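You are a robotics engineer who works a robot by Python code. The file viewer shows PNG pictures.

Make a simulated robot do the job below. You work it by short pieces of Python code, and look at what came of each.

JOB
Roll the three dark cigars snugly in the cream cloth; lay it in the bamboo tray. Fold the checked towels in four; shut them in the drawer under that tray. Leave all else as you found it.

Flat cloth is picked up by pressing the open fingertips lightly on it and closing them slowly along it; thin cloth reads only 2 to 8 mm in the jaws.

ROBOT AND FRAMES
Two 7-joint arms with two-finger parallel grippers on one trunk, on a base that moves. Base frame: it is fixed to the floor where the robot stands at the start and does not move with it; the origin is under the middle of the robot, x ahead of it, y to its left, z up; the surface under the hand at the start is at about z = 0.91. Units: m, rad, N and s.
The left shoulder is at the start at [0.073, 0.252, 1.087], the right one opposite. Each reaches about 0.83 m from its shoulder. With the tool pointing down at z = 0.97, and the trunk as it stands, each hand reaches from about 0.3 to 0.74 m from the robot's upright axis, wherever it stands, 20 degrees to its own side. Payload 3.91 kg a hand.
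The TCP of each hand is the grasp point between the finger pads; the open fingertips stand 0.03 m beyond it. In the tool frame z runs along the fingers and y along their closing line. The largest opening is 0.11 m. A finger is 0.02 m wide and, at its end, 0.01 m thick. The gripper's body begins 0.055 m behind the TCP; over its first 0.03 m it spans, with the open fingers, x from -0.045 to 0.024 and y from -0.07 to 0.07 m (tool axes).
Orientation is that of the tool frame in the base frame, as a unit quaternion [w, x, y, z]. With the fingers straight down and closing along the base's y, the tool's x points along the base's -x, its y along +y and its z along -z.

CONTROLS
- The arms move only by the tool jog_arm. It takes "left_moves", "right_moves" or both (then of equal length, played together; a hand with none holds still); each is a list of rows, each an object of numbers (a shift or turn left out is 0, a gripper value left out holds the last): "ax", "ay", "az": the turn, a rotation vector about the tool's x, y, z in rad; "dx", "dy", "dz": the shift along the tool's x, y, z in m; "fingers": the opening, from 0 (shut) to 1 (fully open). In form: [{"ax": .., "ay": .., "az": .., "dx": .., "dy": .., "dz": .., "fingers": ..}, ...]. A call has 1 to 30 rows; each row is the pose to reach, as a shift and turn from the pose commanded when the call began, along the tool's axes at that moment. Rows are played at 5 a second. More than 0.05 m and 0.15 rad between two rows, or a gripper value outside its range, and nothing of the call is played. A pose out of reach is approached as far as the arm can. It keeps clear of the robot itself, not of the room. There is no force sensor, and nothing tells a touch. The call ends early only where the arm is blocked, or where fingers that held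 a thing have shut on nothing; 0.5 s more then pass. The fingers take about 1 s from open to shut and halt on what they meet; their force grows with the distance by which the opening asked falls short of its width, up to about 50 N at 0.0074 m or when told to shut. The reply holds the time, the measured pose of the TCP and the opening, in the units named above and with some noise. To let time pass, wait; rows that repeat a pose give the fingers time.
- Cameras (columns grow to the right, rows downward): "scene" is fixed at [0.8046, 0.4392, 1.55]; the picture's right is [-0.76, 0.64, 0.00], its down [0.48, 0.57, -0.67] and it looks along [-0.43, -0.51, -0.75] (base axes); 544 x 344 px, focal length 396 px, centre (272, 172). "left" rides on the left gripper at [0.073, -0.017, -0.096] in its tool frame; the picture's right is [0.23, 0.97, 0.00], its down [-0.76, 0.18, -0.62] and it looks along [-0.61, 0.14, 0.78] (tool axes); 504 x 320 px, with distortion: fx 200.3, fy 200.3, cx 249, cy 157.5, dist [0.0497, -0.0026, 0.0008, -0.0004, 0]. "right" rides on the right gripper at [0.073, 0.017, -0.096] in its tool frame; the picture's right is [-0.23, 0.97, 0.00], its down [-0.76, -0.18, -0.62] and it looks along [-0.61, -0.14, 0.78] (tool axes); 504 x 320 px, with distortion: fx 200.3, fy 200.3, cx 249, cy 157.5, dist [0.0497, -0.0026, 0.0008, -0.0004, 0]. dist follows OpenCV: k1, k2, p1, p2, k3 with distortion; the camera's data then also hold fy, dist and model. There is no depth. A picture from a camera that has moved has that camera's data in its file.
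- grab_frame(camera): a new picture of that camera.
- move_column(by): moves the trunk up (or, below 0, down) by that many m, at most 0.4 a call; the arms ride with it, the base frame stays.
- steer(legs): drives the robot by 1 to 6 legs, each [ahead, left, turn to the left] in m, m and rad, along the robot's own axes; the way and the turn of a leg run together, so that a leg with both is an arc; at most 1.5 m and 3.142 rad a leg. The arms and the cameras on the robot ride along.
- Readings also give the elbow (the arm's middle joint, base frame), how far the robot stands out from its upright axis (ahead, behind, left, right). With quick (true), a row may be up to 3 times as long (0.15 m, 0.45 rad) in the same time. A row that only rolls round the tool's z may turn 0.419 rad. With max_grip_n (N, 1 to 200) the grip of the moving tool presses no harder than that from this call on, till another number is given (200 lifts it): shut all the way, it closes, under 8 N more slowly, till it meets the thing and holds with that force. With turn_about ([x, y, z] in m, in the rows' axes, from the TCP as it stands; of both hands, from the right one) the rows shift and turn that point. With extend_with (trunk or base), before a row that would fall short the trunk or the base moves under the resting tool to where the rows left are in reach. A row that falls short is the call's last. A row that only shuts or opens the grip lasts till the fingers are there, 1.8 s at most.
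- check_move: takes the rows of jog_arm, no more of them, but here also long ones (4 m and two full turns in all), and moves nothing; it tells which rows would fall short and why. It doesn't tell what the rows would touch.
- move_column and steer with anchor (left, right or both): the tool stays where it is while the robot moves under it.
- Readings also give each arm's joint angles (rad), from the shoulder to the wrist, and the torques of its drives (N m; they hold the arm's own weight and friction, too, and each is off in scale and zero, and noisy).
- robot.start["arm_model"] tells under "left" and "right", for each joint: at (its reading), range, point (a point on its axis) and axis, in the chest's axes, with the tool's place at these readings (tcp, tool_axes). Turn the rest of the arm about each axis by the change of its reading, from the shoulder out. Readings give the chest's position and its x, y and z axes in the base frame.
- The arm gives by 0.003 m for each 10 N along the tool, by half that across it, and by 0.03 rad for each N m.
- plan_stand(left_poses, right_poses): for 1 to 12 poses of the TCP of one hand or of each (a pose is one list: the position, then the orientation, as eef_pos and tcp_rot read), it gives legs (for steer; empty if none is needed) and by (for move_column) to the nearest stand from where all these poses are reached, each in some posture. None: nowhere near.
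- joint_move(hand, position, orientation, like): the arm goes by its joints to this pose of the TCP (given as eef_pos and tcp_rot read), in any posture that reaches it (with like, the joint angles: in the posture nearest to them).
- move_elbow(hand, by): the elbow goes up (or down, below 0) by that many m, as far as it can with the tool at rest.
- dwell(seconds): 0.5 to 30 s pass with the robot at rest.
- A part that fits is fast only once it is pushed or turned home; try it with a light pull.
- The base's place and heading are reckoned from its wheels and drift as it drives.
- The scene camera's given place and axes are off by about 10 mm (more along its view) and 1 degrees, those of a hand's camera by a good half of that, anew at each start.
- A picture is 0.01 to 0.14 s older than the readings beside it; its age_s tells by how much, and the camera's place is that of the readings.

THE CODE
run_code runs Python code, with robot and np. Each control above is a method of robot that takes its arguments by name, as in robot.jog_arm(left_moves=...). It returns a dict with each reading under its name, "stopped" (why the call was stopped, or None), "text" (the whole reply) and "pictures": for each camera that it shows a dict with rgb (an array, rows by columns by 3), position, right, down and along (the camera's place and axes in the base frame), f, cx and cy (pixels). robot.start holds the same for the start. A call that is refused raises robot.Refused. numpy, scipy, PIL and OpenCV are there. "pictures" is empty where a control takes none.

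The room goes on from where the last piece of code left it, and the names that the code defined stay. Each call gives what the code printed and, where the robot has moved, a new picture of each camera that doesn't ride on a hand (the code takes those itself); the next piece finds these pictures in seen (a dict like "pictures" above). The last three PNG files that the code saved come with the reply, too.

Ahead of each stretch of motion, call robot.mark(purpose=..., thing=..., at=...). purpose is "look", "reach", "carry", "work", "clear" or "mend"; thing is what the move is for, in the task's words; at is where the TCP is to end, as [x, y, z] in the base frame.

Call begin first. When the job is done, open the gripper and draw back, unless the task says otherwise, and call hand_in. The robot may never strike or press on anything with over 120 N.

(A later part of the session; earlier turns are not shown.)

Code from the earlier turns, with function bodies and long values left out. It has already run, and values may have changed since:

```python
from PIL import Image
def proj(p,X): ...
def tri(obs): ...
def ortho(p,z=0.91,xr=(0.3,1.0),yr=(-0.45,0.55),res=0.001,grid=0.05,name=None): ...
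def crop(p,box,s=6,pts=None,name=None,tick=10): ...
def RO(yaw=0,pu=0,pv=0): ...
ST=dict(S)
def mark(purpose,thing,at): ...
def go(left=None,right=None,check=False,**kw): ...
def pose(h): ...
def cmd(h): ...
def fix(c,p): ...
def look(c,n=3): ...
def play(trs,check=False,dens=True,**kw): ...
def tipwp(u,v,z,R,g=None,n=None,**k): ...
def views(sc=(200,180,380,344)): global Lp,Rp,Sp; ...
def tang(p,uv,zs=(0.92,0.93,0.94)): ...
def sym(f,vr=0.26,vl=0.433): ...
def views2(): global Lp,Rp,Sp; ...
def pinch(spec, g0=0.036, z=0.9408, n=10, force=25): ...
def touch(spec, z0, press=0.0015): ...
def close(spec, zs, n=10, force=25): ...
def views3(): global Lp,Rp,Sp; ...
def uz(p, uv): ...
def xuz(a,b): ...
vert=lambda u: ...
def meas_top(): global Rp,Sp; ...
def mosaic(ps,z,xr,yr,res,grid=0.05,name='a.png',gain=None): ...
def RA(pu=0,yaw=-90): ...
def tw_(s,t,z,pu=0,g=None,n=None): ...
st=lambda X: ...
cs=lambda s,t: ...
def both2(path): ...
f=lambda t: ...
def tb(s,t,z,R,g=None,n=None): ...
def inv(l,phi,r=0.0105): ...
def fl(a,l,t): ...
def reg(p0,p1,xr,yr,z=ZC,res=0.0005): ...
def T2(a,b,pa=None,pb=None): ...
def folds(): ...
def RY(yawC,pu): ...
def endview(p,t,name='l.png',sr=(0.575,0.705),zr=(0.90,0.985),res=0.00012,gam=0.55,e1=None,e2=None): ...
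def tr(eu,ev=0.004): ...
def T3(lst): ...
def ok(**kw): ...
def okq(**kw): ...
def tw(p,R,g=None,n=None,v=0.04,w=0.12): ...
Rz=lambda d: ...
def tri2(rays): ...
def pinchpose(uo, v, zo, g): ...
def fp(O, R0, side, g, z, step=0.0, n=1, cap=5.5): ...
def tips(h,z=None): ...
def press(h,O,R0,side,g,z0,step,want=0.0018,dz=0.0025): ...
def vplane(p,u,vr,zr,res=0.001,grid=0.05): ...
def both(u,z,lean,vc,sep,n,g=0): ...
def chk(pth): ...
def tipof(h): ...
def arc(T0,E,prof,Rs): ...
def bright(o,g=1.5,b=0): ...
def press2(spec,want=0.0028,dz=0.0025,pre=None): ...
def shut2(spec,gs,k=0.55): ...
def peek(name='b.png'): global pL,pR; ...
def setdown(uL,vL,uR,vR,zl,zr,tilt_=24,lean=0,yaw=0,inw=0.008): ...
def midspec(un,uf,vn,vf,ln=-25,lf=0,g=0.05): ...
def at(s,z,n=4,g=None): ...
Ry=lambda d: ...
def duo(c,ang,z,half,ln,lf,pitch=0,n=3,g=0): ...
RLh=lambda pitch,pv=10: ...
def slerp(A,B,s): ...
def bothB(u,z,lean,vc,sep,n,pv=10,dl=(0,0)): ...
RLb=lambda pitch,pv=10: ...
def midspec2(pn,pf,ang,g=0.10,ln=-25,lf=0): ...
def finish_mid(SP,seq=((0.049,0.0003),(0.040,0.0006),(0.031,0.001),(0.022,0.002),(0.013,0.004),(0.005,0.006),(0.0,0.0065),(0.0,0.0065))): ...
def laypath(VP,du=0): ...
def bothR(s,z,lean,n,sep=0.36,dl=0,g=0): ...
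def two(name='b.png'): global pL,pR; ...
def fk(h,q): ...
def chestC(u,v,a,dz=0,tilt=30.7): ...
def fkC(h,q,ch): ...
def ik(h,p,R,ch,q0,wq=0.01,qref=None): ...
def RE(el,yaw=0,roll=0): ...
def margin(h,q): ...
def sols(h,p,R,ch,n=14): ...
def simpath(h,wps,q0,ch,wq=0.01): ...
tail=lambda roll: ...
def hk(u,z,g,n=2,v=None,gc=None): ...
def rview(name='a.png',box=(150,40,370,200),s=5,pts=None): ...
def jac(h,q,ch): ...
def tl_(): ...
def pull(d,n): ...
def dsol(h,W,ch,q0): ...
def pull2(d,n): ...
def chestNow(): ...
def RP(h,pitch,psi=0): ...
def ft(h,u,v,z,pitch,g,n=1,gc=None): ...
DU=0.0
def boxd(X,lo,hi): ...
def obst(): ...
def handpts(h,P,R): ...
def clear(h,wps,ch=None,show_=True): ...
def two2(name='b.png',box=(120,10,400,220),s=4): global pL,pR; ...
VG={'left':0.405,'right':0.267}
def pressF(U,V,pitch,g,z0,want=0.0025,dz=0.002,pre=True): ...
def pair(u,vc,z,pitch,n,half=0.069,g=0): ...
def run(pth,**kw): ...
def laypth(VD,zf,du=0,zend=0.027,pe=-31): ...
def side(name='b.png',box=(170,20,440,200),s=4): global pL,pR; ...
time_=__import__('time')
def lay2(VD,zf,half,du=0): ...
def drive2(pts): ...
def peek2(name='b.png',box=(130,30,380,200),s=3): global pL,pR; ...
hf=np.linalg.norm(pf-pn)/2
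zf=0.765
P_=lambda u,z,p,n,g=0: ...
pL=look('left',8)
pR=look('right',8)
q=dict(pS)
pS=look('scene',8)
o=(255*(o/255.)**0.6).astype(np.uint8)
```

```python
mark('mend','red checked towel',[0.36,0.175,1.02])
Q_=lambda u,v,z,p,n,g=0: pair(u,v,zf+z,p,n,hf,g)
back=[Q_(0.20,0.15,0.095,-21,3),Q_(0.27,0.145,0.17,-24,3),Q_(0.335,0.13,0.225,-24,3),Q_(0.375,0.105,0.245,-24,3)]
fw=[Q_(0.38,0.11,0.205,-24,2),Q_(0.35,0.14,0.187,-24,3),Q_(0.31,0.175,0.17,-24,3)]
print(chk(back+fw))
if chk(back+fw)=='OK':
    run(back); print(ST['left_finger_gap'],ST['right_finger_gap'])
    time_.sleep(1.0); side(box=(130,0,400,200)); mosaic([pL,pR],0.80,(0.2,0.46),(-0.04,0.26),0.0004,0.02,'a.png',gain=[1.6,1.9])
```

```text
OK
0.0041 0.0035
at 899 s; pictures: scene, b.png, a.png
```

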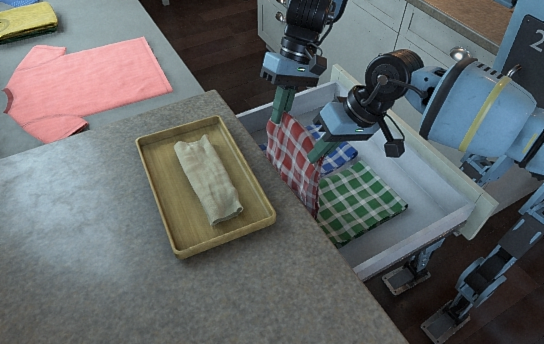

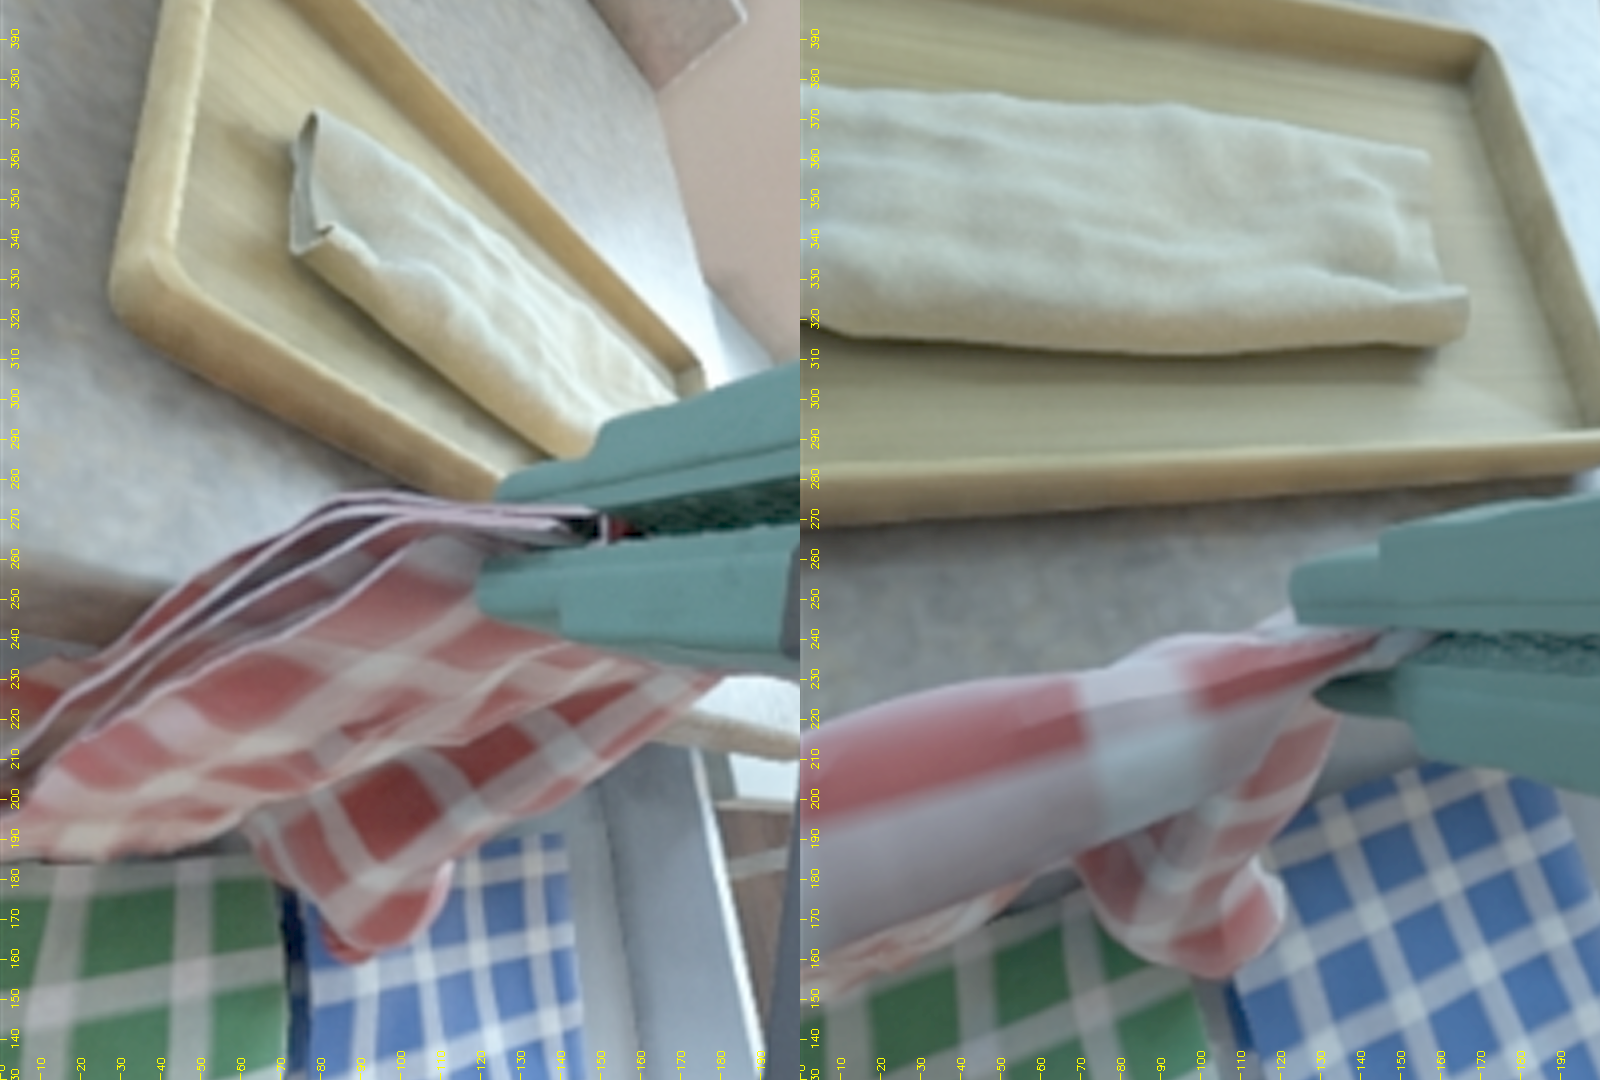

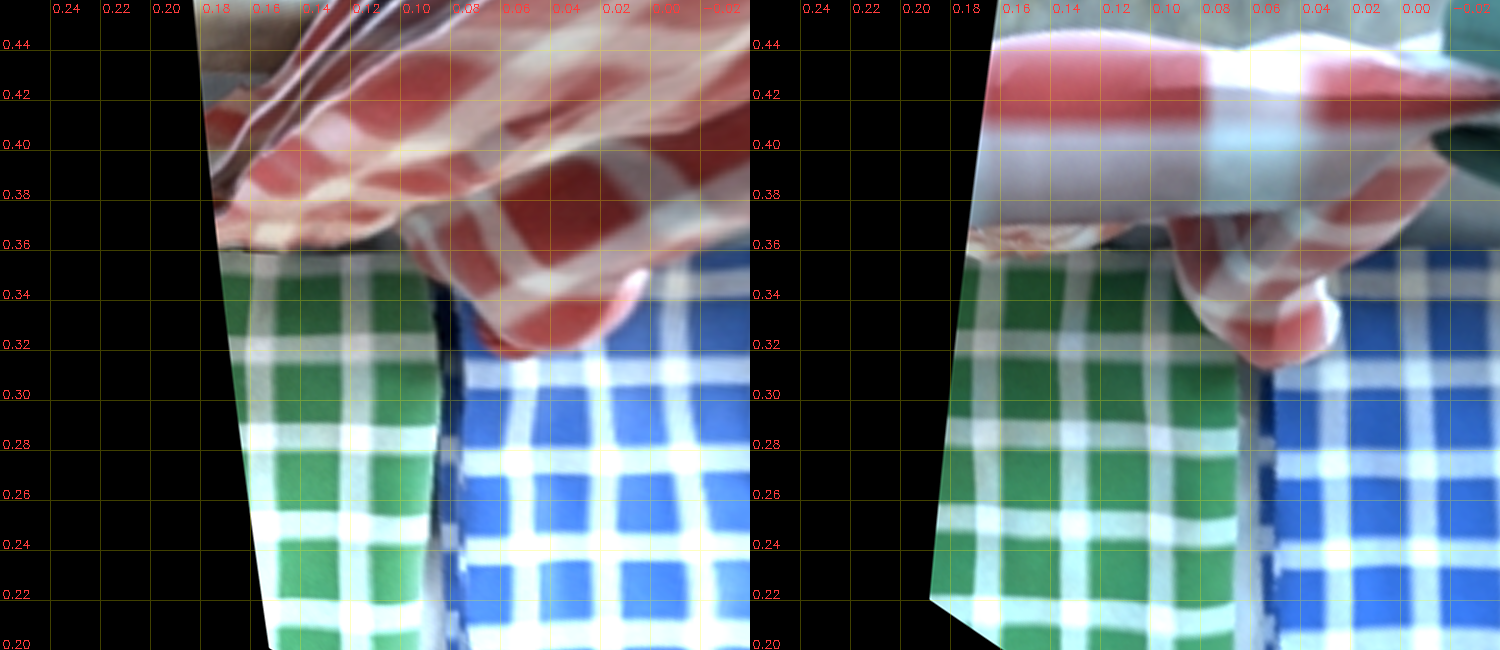

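```python
fw=[Q_(0.38,0.108,0.203,-24,3),Q_(0.368,0.135,0.187,-24,3),Q_(0.34,0.175,0.176,-24,4),Q_(0.31,0.195,0.168,-24,3)]
print(chk(fw))
run(fw)
side(box=(130,0,400,200)); mosaic([pL,pR],0.775,(0.2,0.46),(0.0,0.30),0.0004,0.02,'a.png',gain=[1.6,1.9])
```

```text
OK
at 902 s; pictures: scene, b.png, a.png
```

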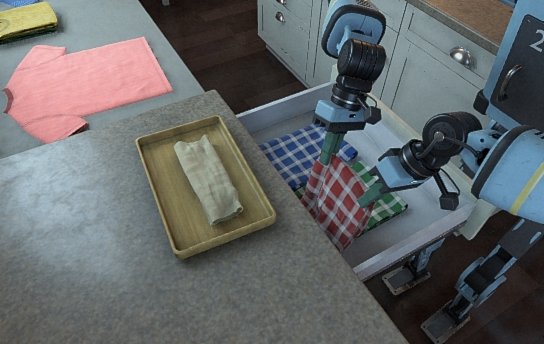

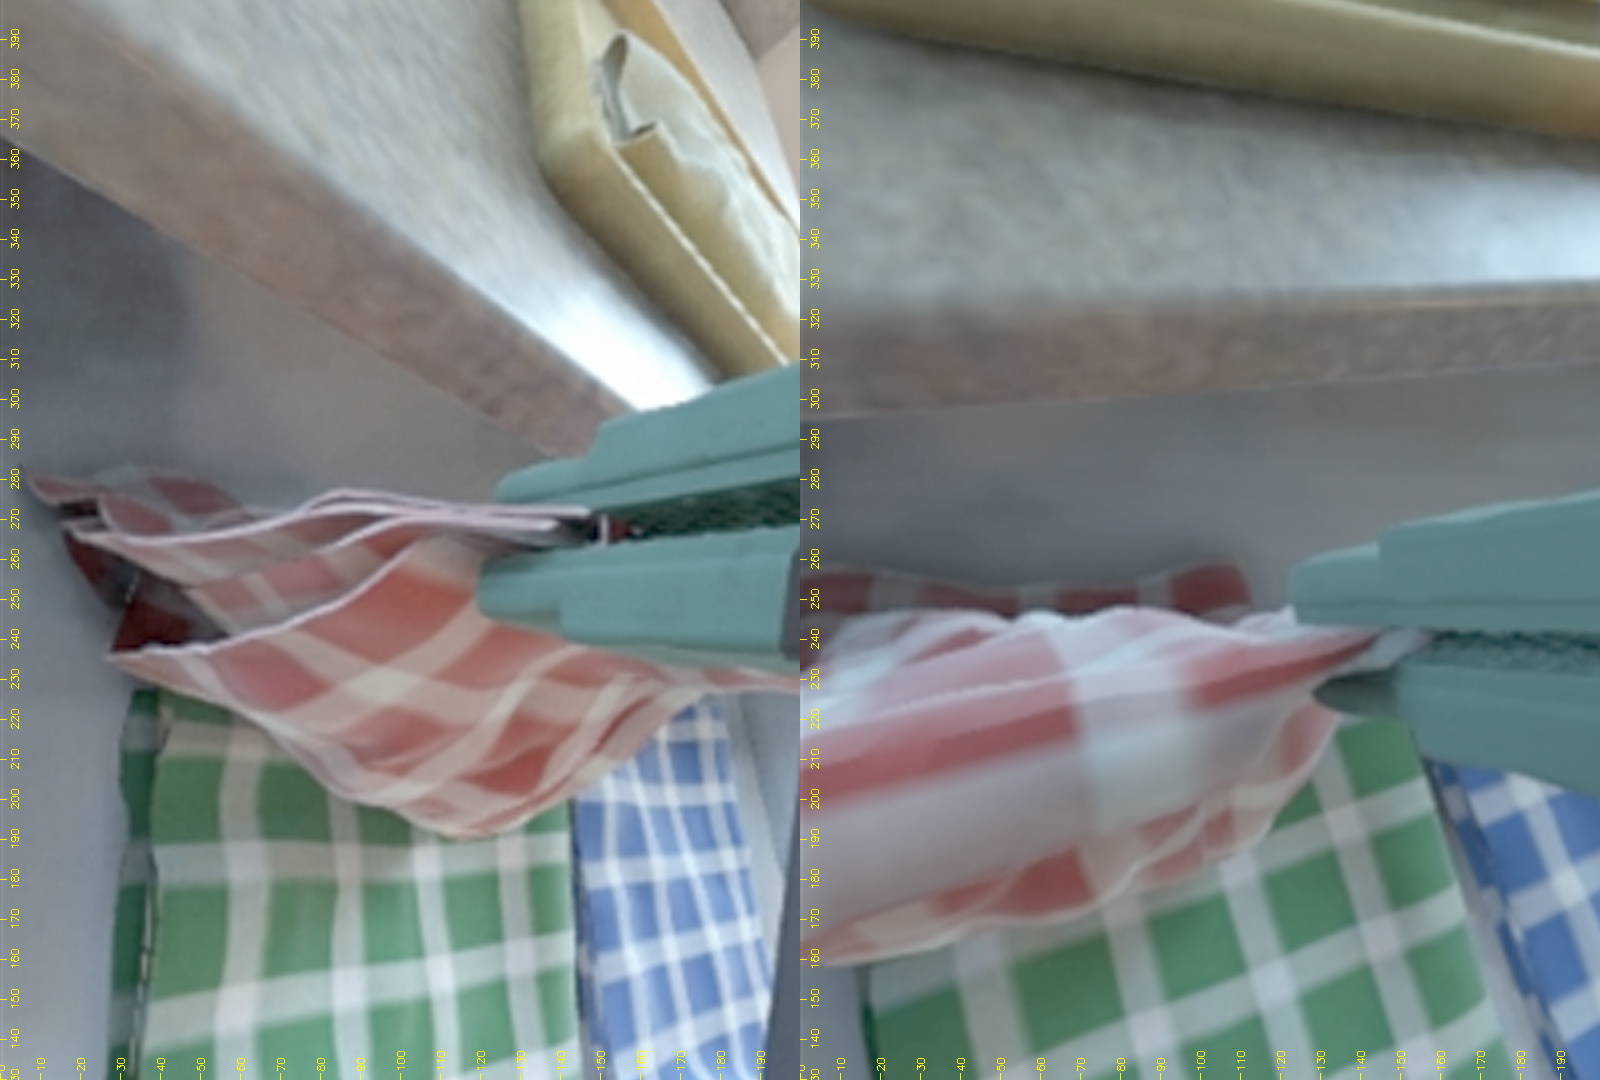

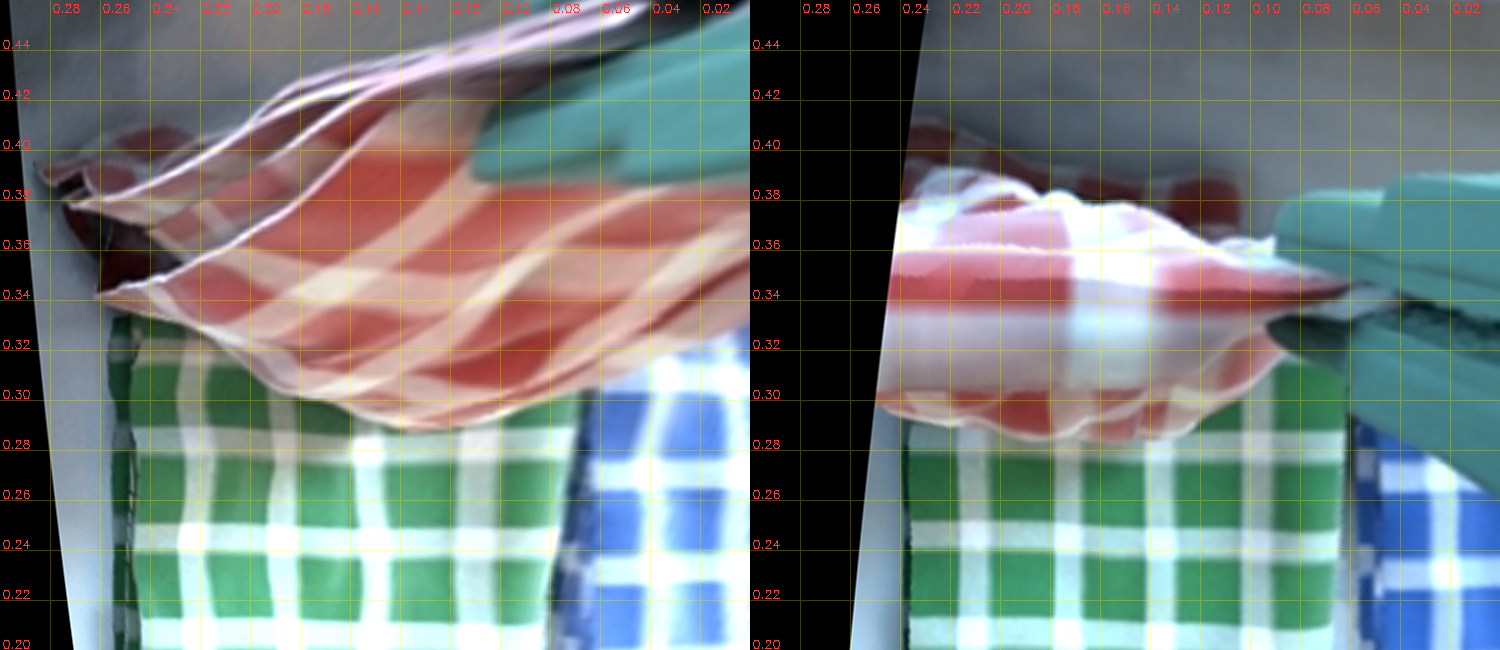

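```python
LN={'left':-14,'right':11}
fw2=[Q_(0.26,0.192,0.157,-25,3),Q_(0.225,0.185,0.125,-24,3),Q_(0.195,0.18,0.09,-22,3),Q_(0.172,0.177,0.057,-19,3),Q_(0.157,0.176,0.03,-17,3)]
print(chk(fw2)); clear('right',[b for a,b in fw2]); clear('left',[a for a,b in fw2])
run(fw2[:3])
side(box=(170,0,440,200)); mosaic([pL,pR],0.775,(0.15,0.46),(0.0,0.30),0.0004,0.02,'a.png',gain=[1.6,1.9])
pS=look('scene',6); o=crop(pS,(270,140,420,260),7); o=(255*(o/255.)**0.6).astype(np.uint8); Image.fromarray(o).save('c.png')
```

```text
OK
right 15 {('front', 'hand'): (0.036, 14)}
left 15 {('front', 'hand'): (0.035, 14), ('sideL', 'hand'): (0.031, 14)}
at 905 s; pictures: scene, b.png, a.png, c.png
```

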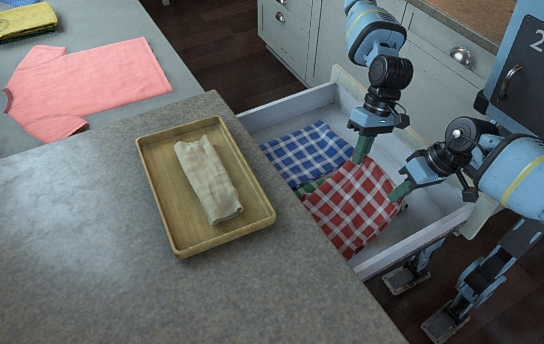

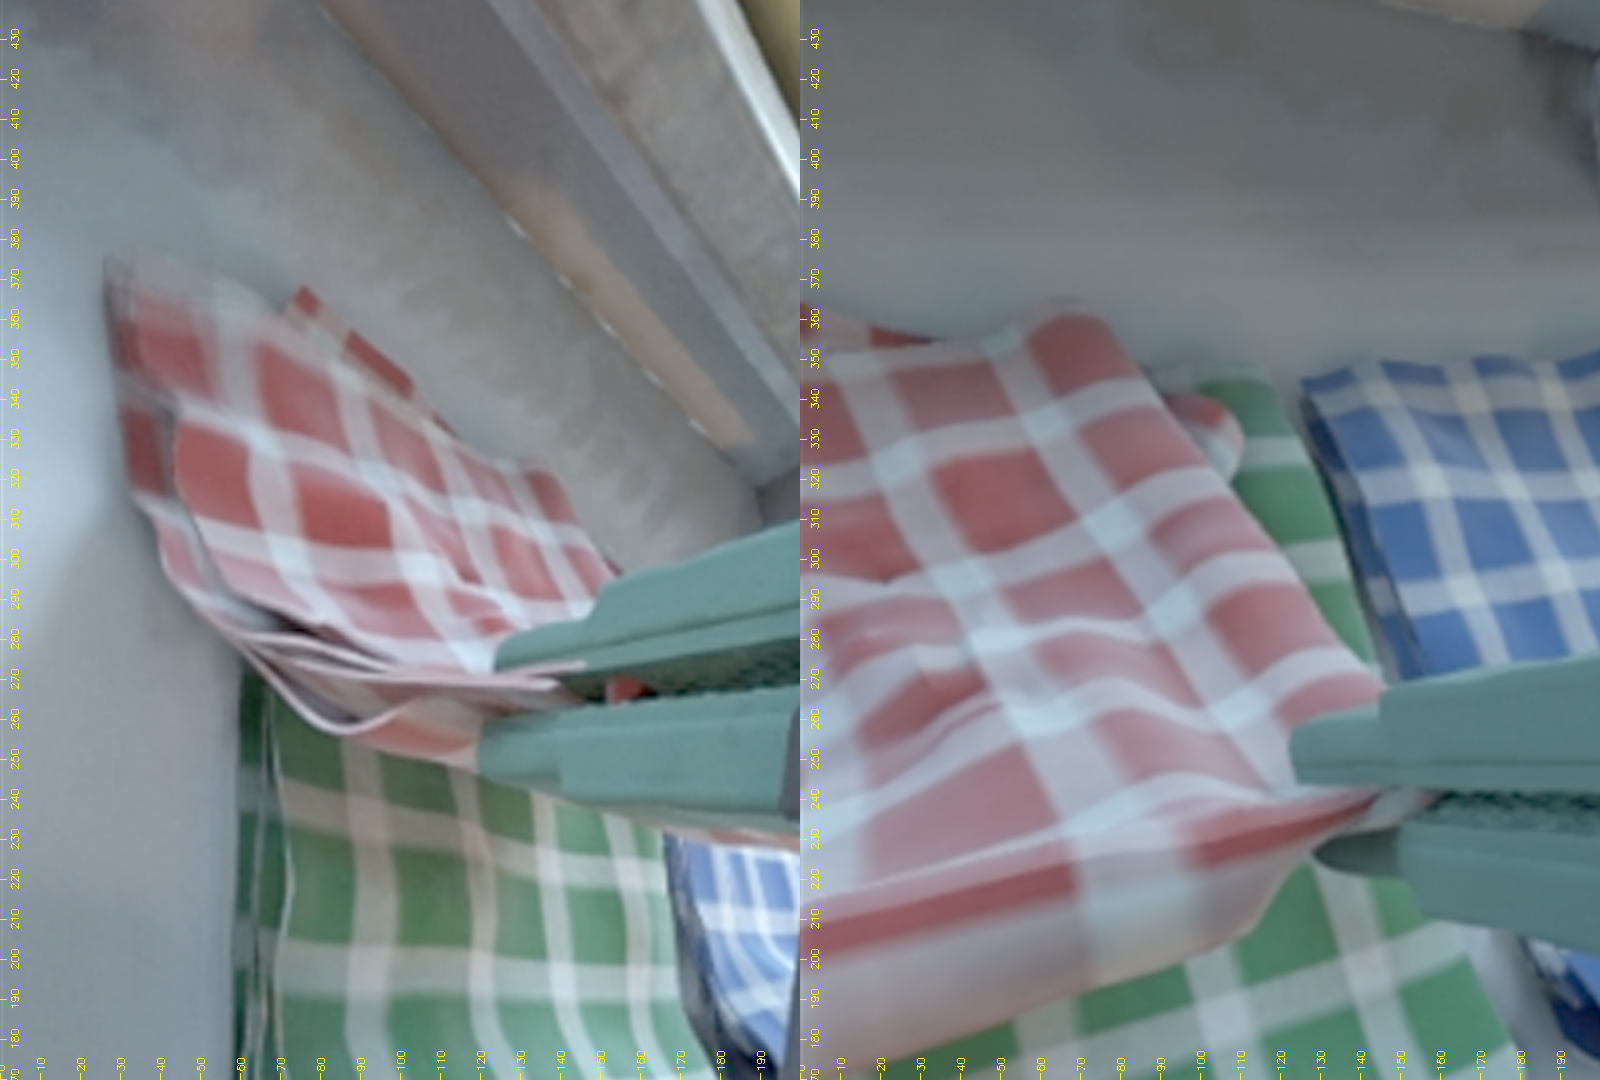

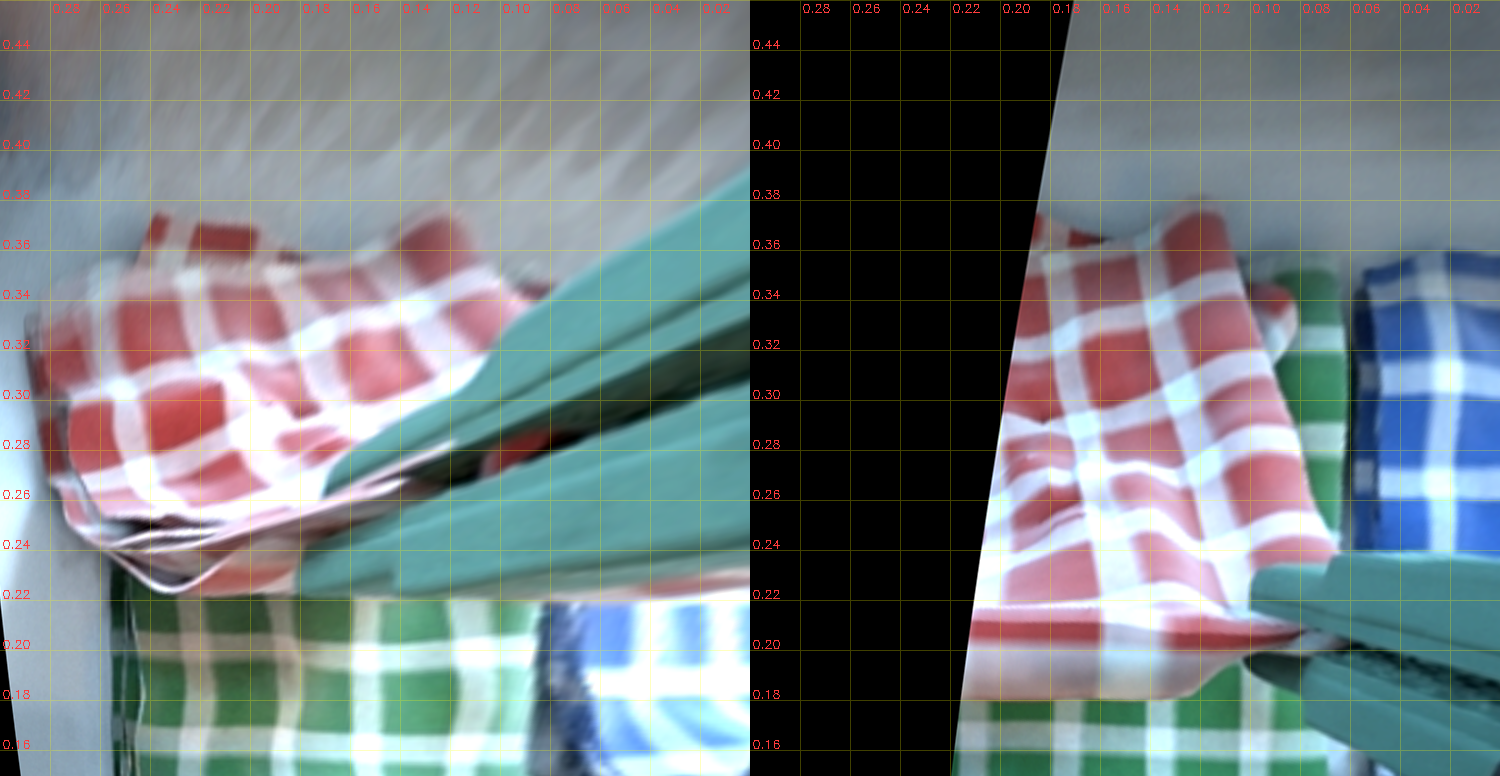

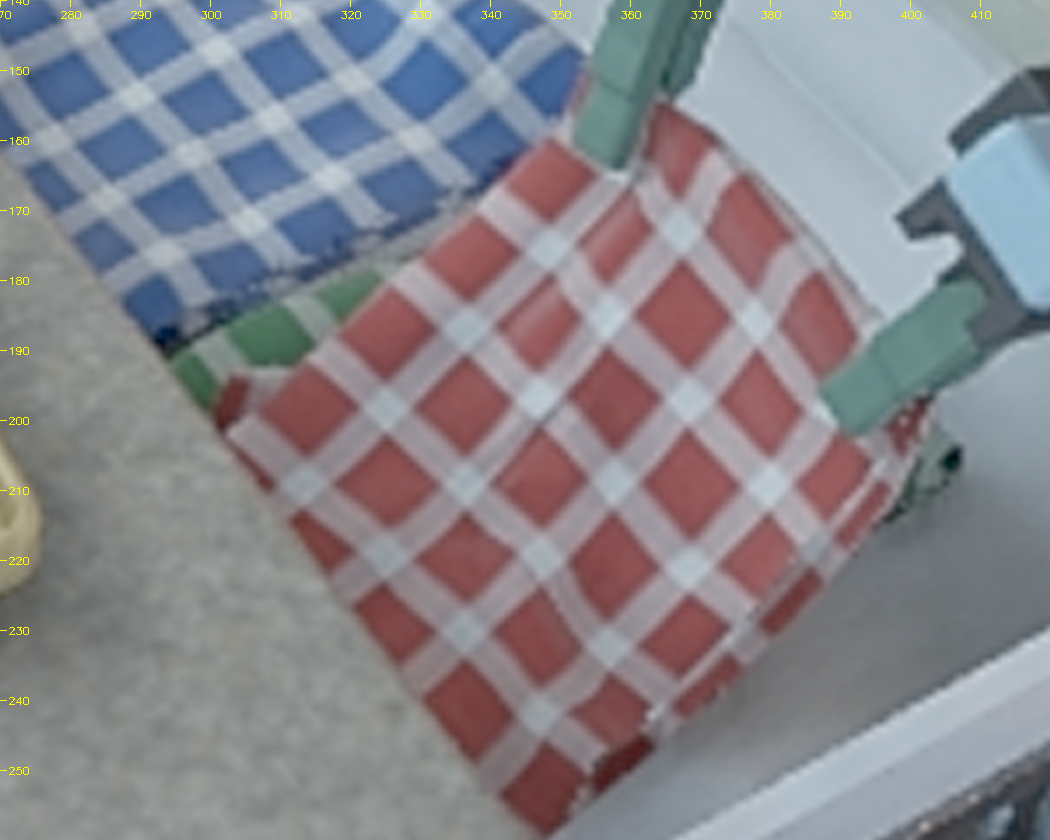

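```python
VD=0.176
rel=[Q_(0.151,VD,0.035,-17,2,g=0.028),Q_(0.136,VD,0.058,-16,2,g=0.055),Q_(0.152,VD,0.11,-17,2,g=0.06),Q_(0.24,VD+0.02,0.185,-20,4,g=0.04)]
print(chk(fw2[3:]+rel)); clear('right',[b for a,b in fw2[3:]+rel]); clear('left',[a for a,b in fw2[3:]+rel])
mark('carry','red checked towel',[0.15,0.24,0.82])
run(fw2[3:])
mark('clear','red checked towel',[0.24,0.26,0.97])
run(rel,max_grip_n=25)
side(box=(60,0,440,200),s=3); mosaic([pL,pR],0.772,(0.06,0.42),(0.02,0.34),0.0004,0.02,'a.png',gain=[1.4,1.7])
pS=look('scene',6); o=crop(pS,(270,140,420,260),7); o=(255*(o/255.)**0.6).astype(np.uint8); Image.fromarray(o).save('c.png')
```

```text
OK
right 16 {('front', 'hand'): (0.026, 9)}
left 16 {('front', 'hand'): (0.024, 9), ('sideL', 'hand'): (0.031, 5)}
at 909 s; pictures: scene, b.png, a.png, c.png
```

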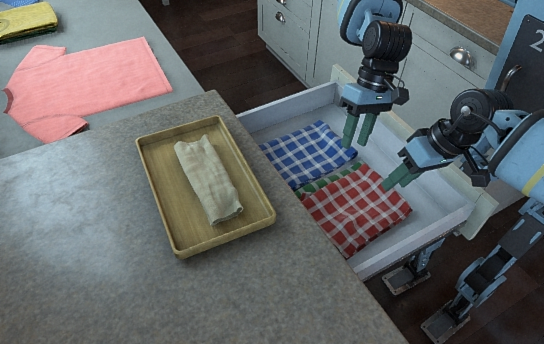

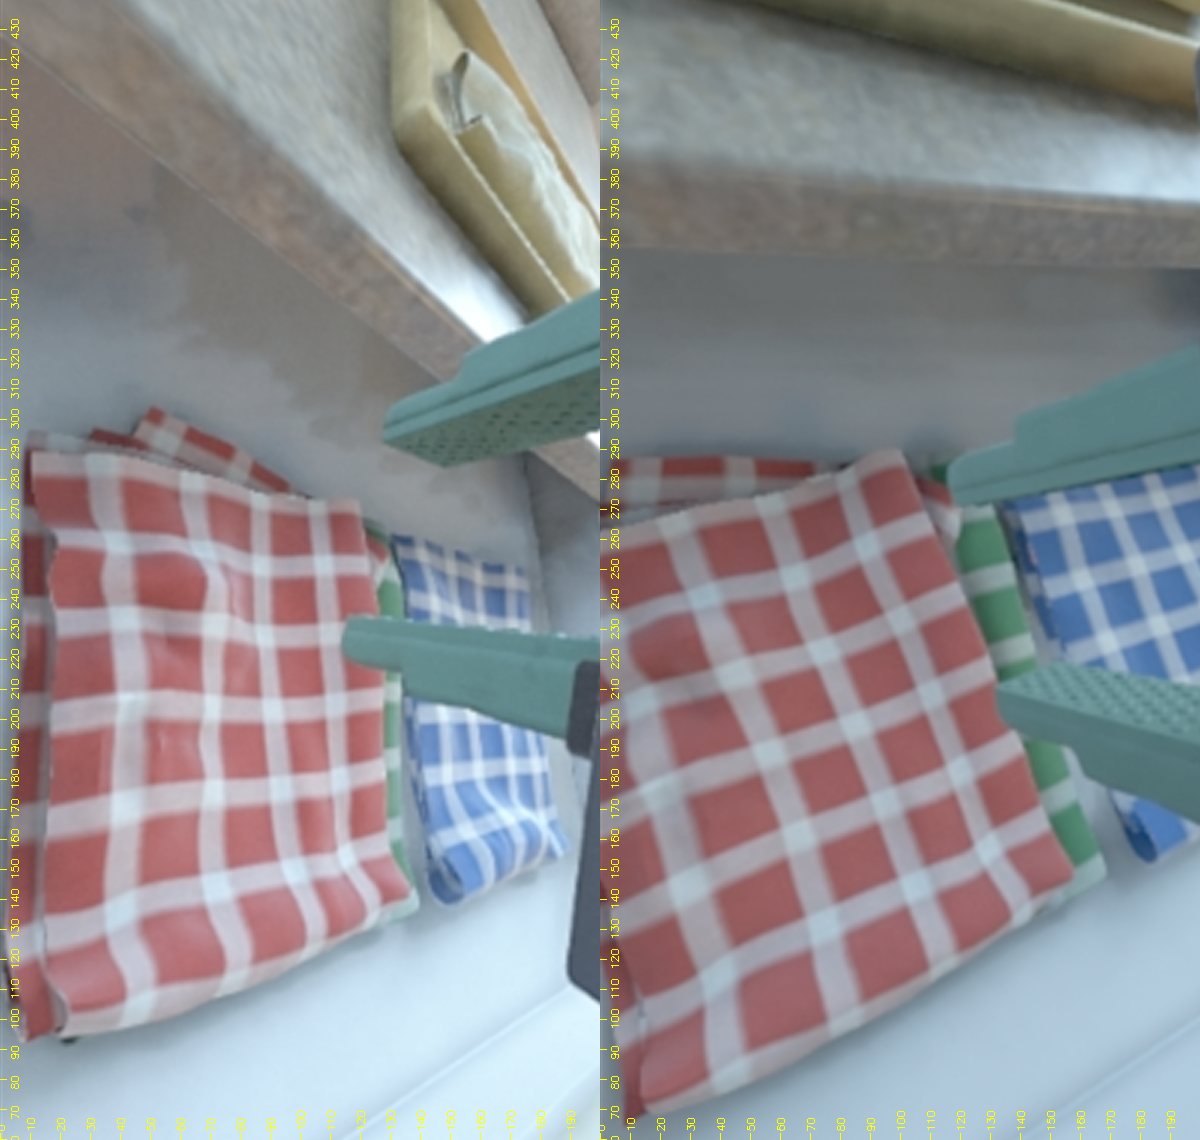

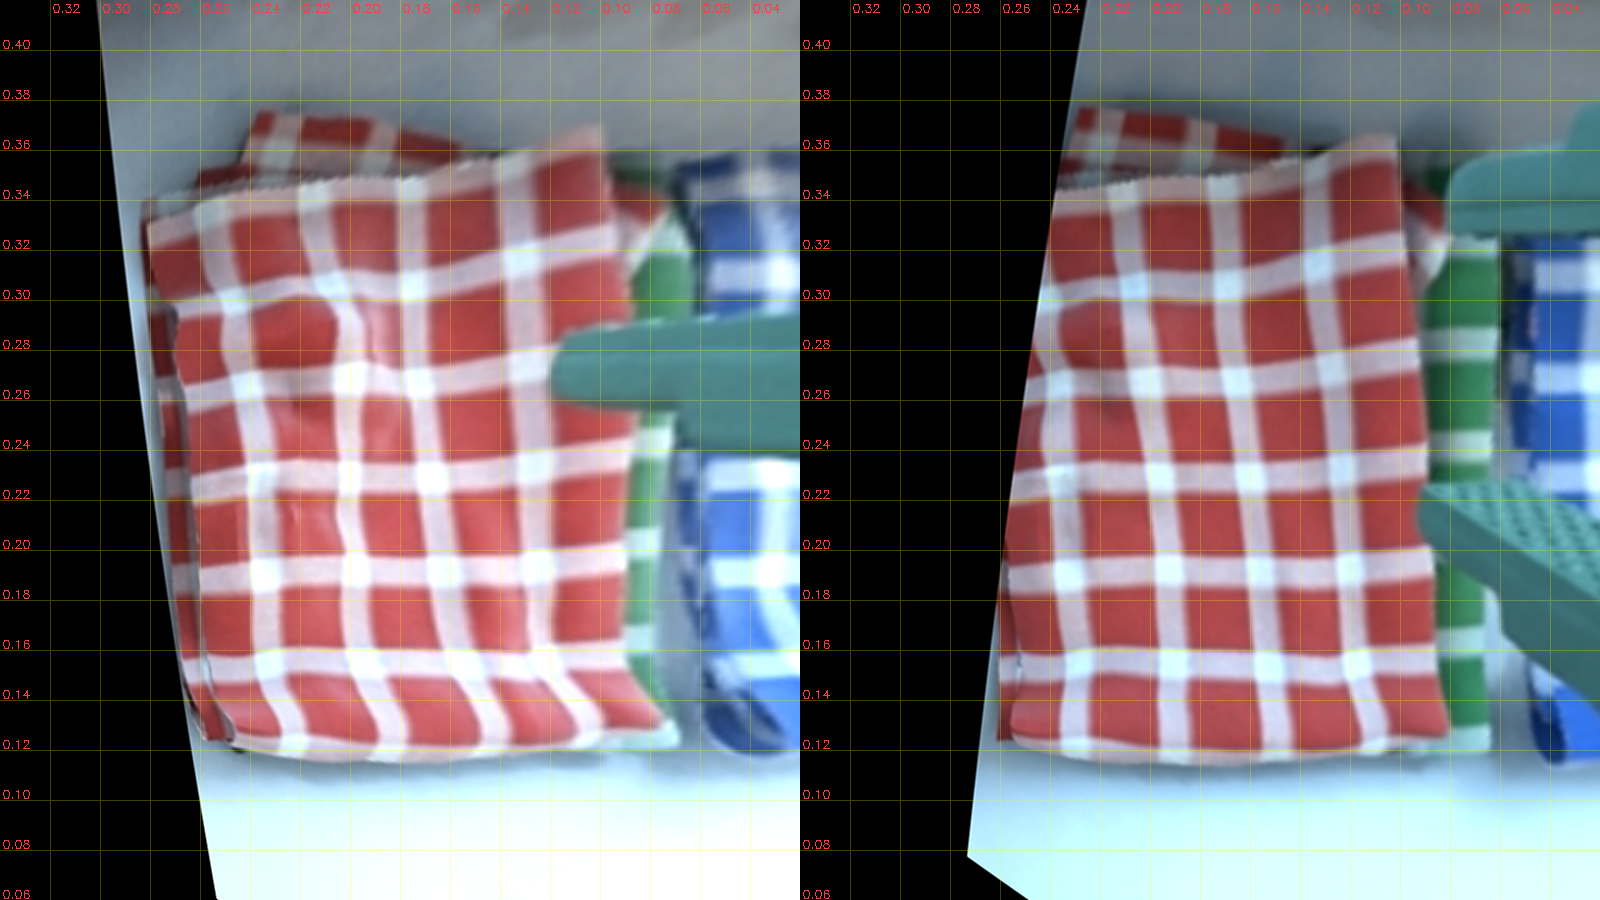

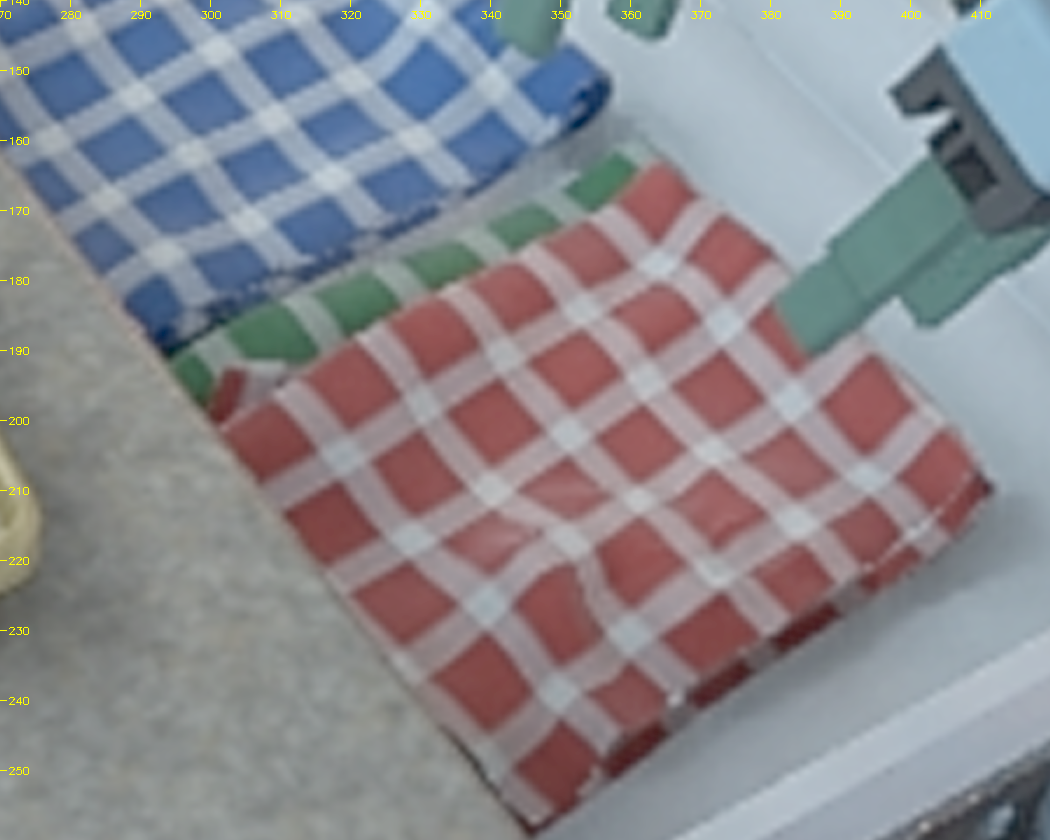

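```python
def ct(u,v,z,R,n,g=0):
    T=np.array([s*(g/2+k)*R[:,1]+x*R[:,0] for s in(-1,1) for k in(0,0.01) for x in(-0.01,0.01)])
    low=T[:,2].min(); lo=T[T[:,2]<low+0.0025].mean(0)
    return tw([u-lo[0],v-lo[1],z-low],R,g,n=n)
Rs=Ry(-20)@Rz(-90)@RO(0,2,0)
Lp=[ct(0.30,0.272,0.84,Rs,4),ct(0.312,0.275,0.775,Rs,3),ct(0.312,0.275,0.752,Rs,2),ct(0.342,0.257,0.752,Rs,4)]
print(okq(left=Lp)); 
_ob=obst
def obst():
    d=_ob(); d['sideL']=([DU,0.323,0.74],[0.42,0.34,0.835]); d['counter']=([0.405,-0.23,0.872],[1.05,2,0.912]); return d
clear('left',Lp)
print(tipof('right'),tipof('left'))
```

```text
OK
left 13 {('sideL', 'hand'): (0.019, 8), ('sideL', 'arm'): (0.055, 8), ('counter', 'hand'): (0.021, 12)}
[0.24   0.1324 0.95  ] [0.24   0.2596 0.945 ]
at 909 s; pictures: scene
```

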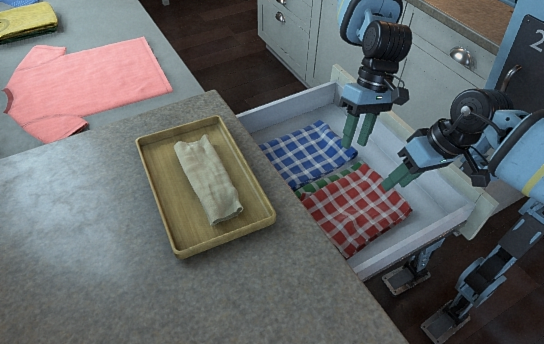

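```python
mark('work','red checked towel (square the top half)',[0.30,0.275,0.79])
go(left=Lp[:2])
e0=pose('left')[0]-cmd('left')[0]; print(np.round(e0*1000,1))
pL=look('left',5); o=crop(pL,(170,40,370,200),6,pts=proj(pL,tips('left',0.758))); o=(255*(o/255.)**0.55).astype(np.uint8); Image.fromarray(np.rot90(o,1).copy()).save('b.png')
q=dict(pL); q['rgb']=np.clip(pL['rgb']*1.8,0,255); ortho(q,0.762,(0.26,0.40),(0.19,0.33),0.0002,0.01,'a.png')
```

```text
[-1.2 -0.3  0.1]
at 911 s; pictures: scene, b.png, a.png
```

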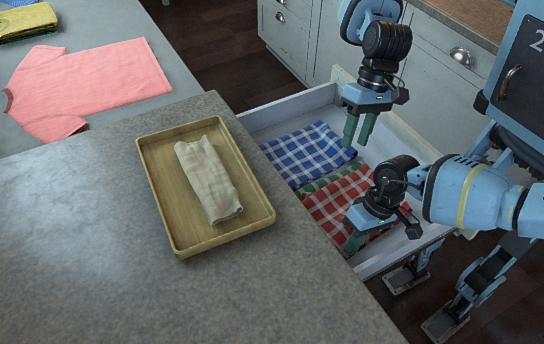

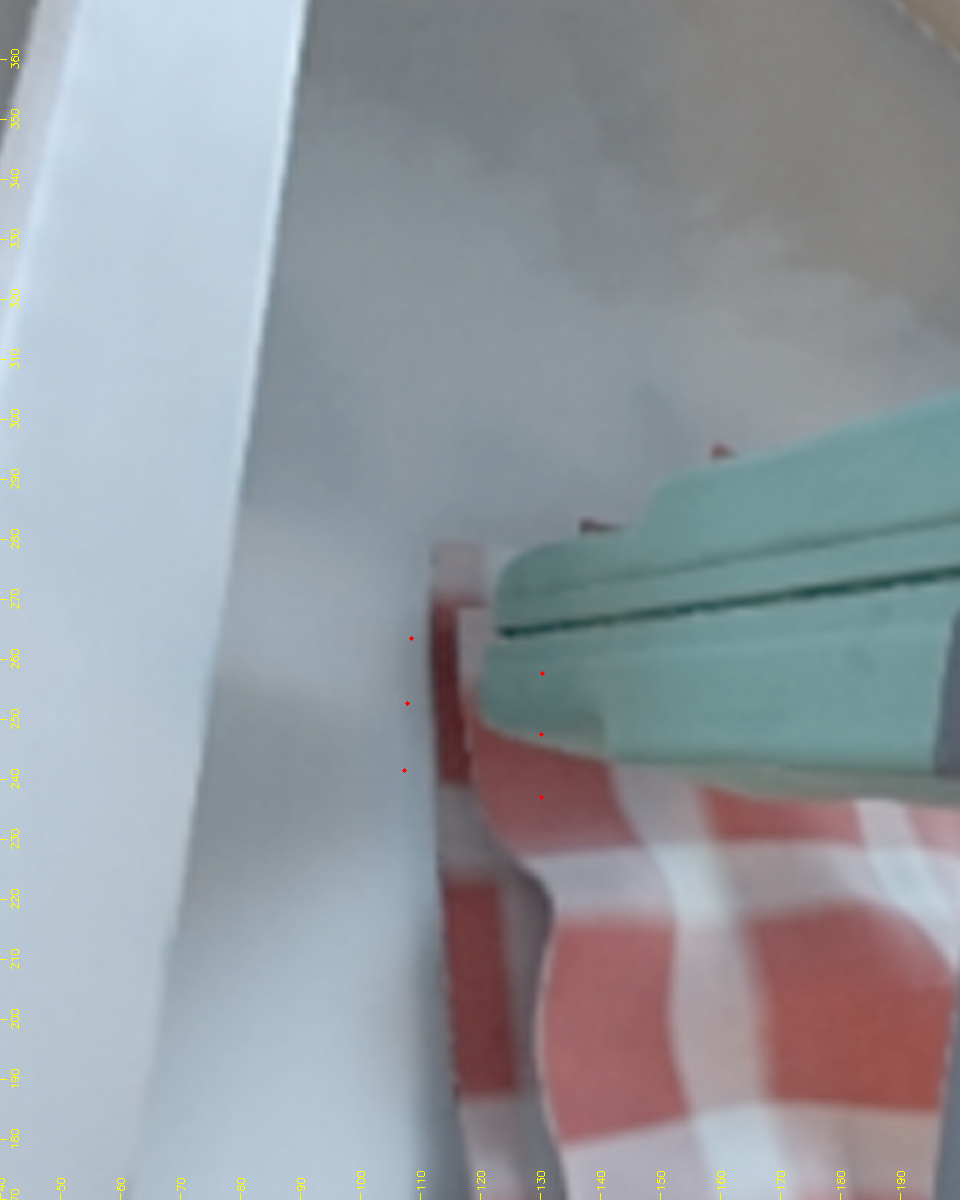

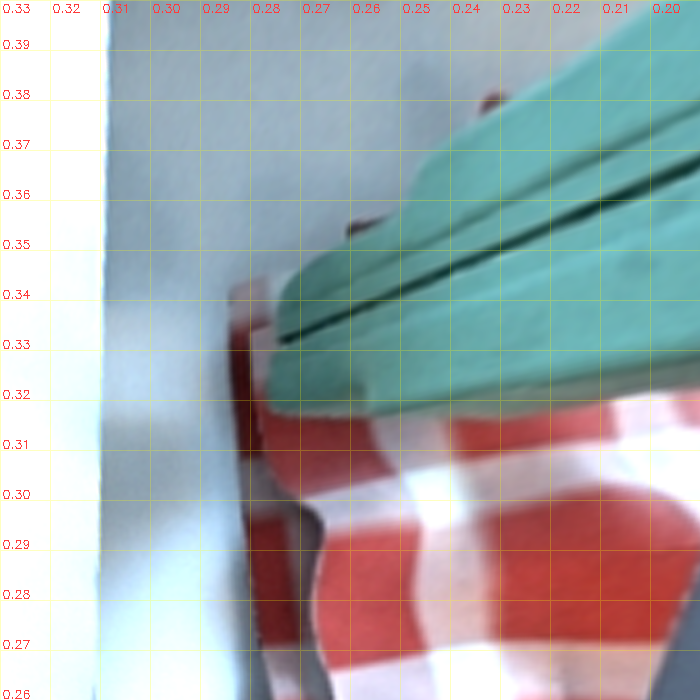

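```python
z=0.756; U0,V0=0.317,0.273
for k in range(7):
    go(left=[ct(U0,V0,z,Rs,2 if k==0 else 1)])
    e=pose('left')[0]-cmd('left')[0]; print(round(z,4),np.round(e*1000,1))
    if e[2]>0.0014: zs=z+e[2]-0.002; break
    z-=0.002
else: raise RuntimeError('no contact')
go(left=[ct(U0+0.032*k,V0-0.016*k,zs,Rs,1) for k in np.linspace(0,1,7)[1:]])
print(np.round((pose('left')[0]-cmd('left')[0])*1000,1))
pL=look('left',5); pR=look('right',5); mosaic([pL,pR],0.768,(0.06,0.42),(0.02,0.34),0.0004,0.02,'a.png',gain=[1.6,1.7])
o=crop(pL,(100,40,370,220),5); o=(255*(o/255.)**0.55).astype(np.uint8); Image.fromarray(np.rot90(o,1).copy()).save('b.png')
```

```text
0.756 [-0.9 -0.6  4.2]
[-1.8 -0.1  1.5]
at 914 s; pictures: scene, a.png, b.png
```

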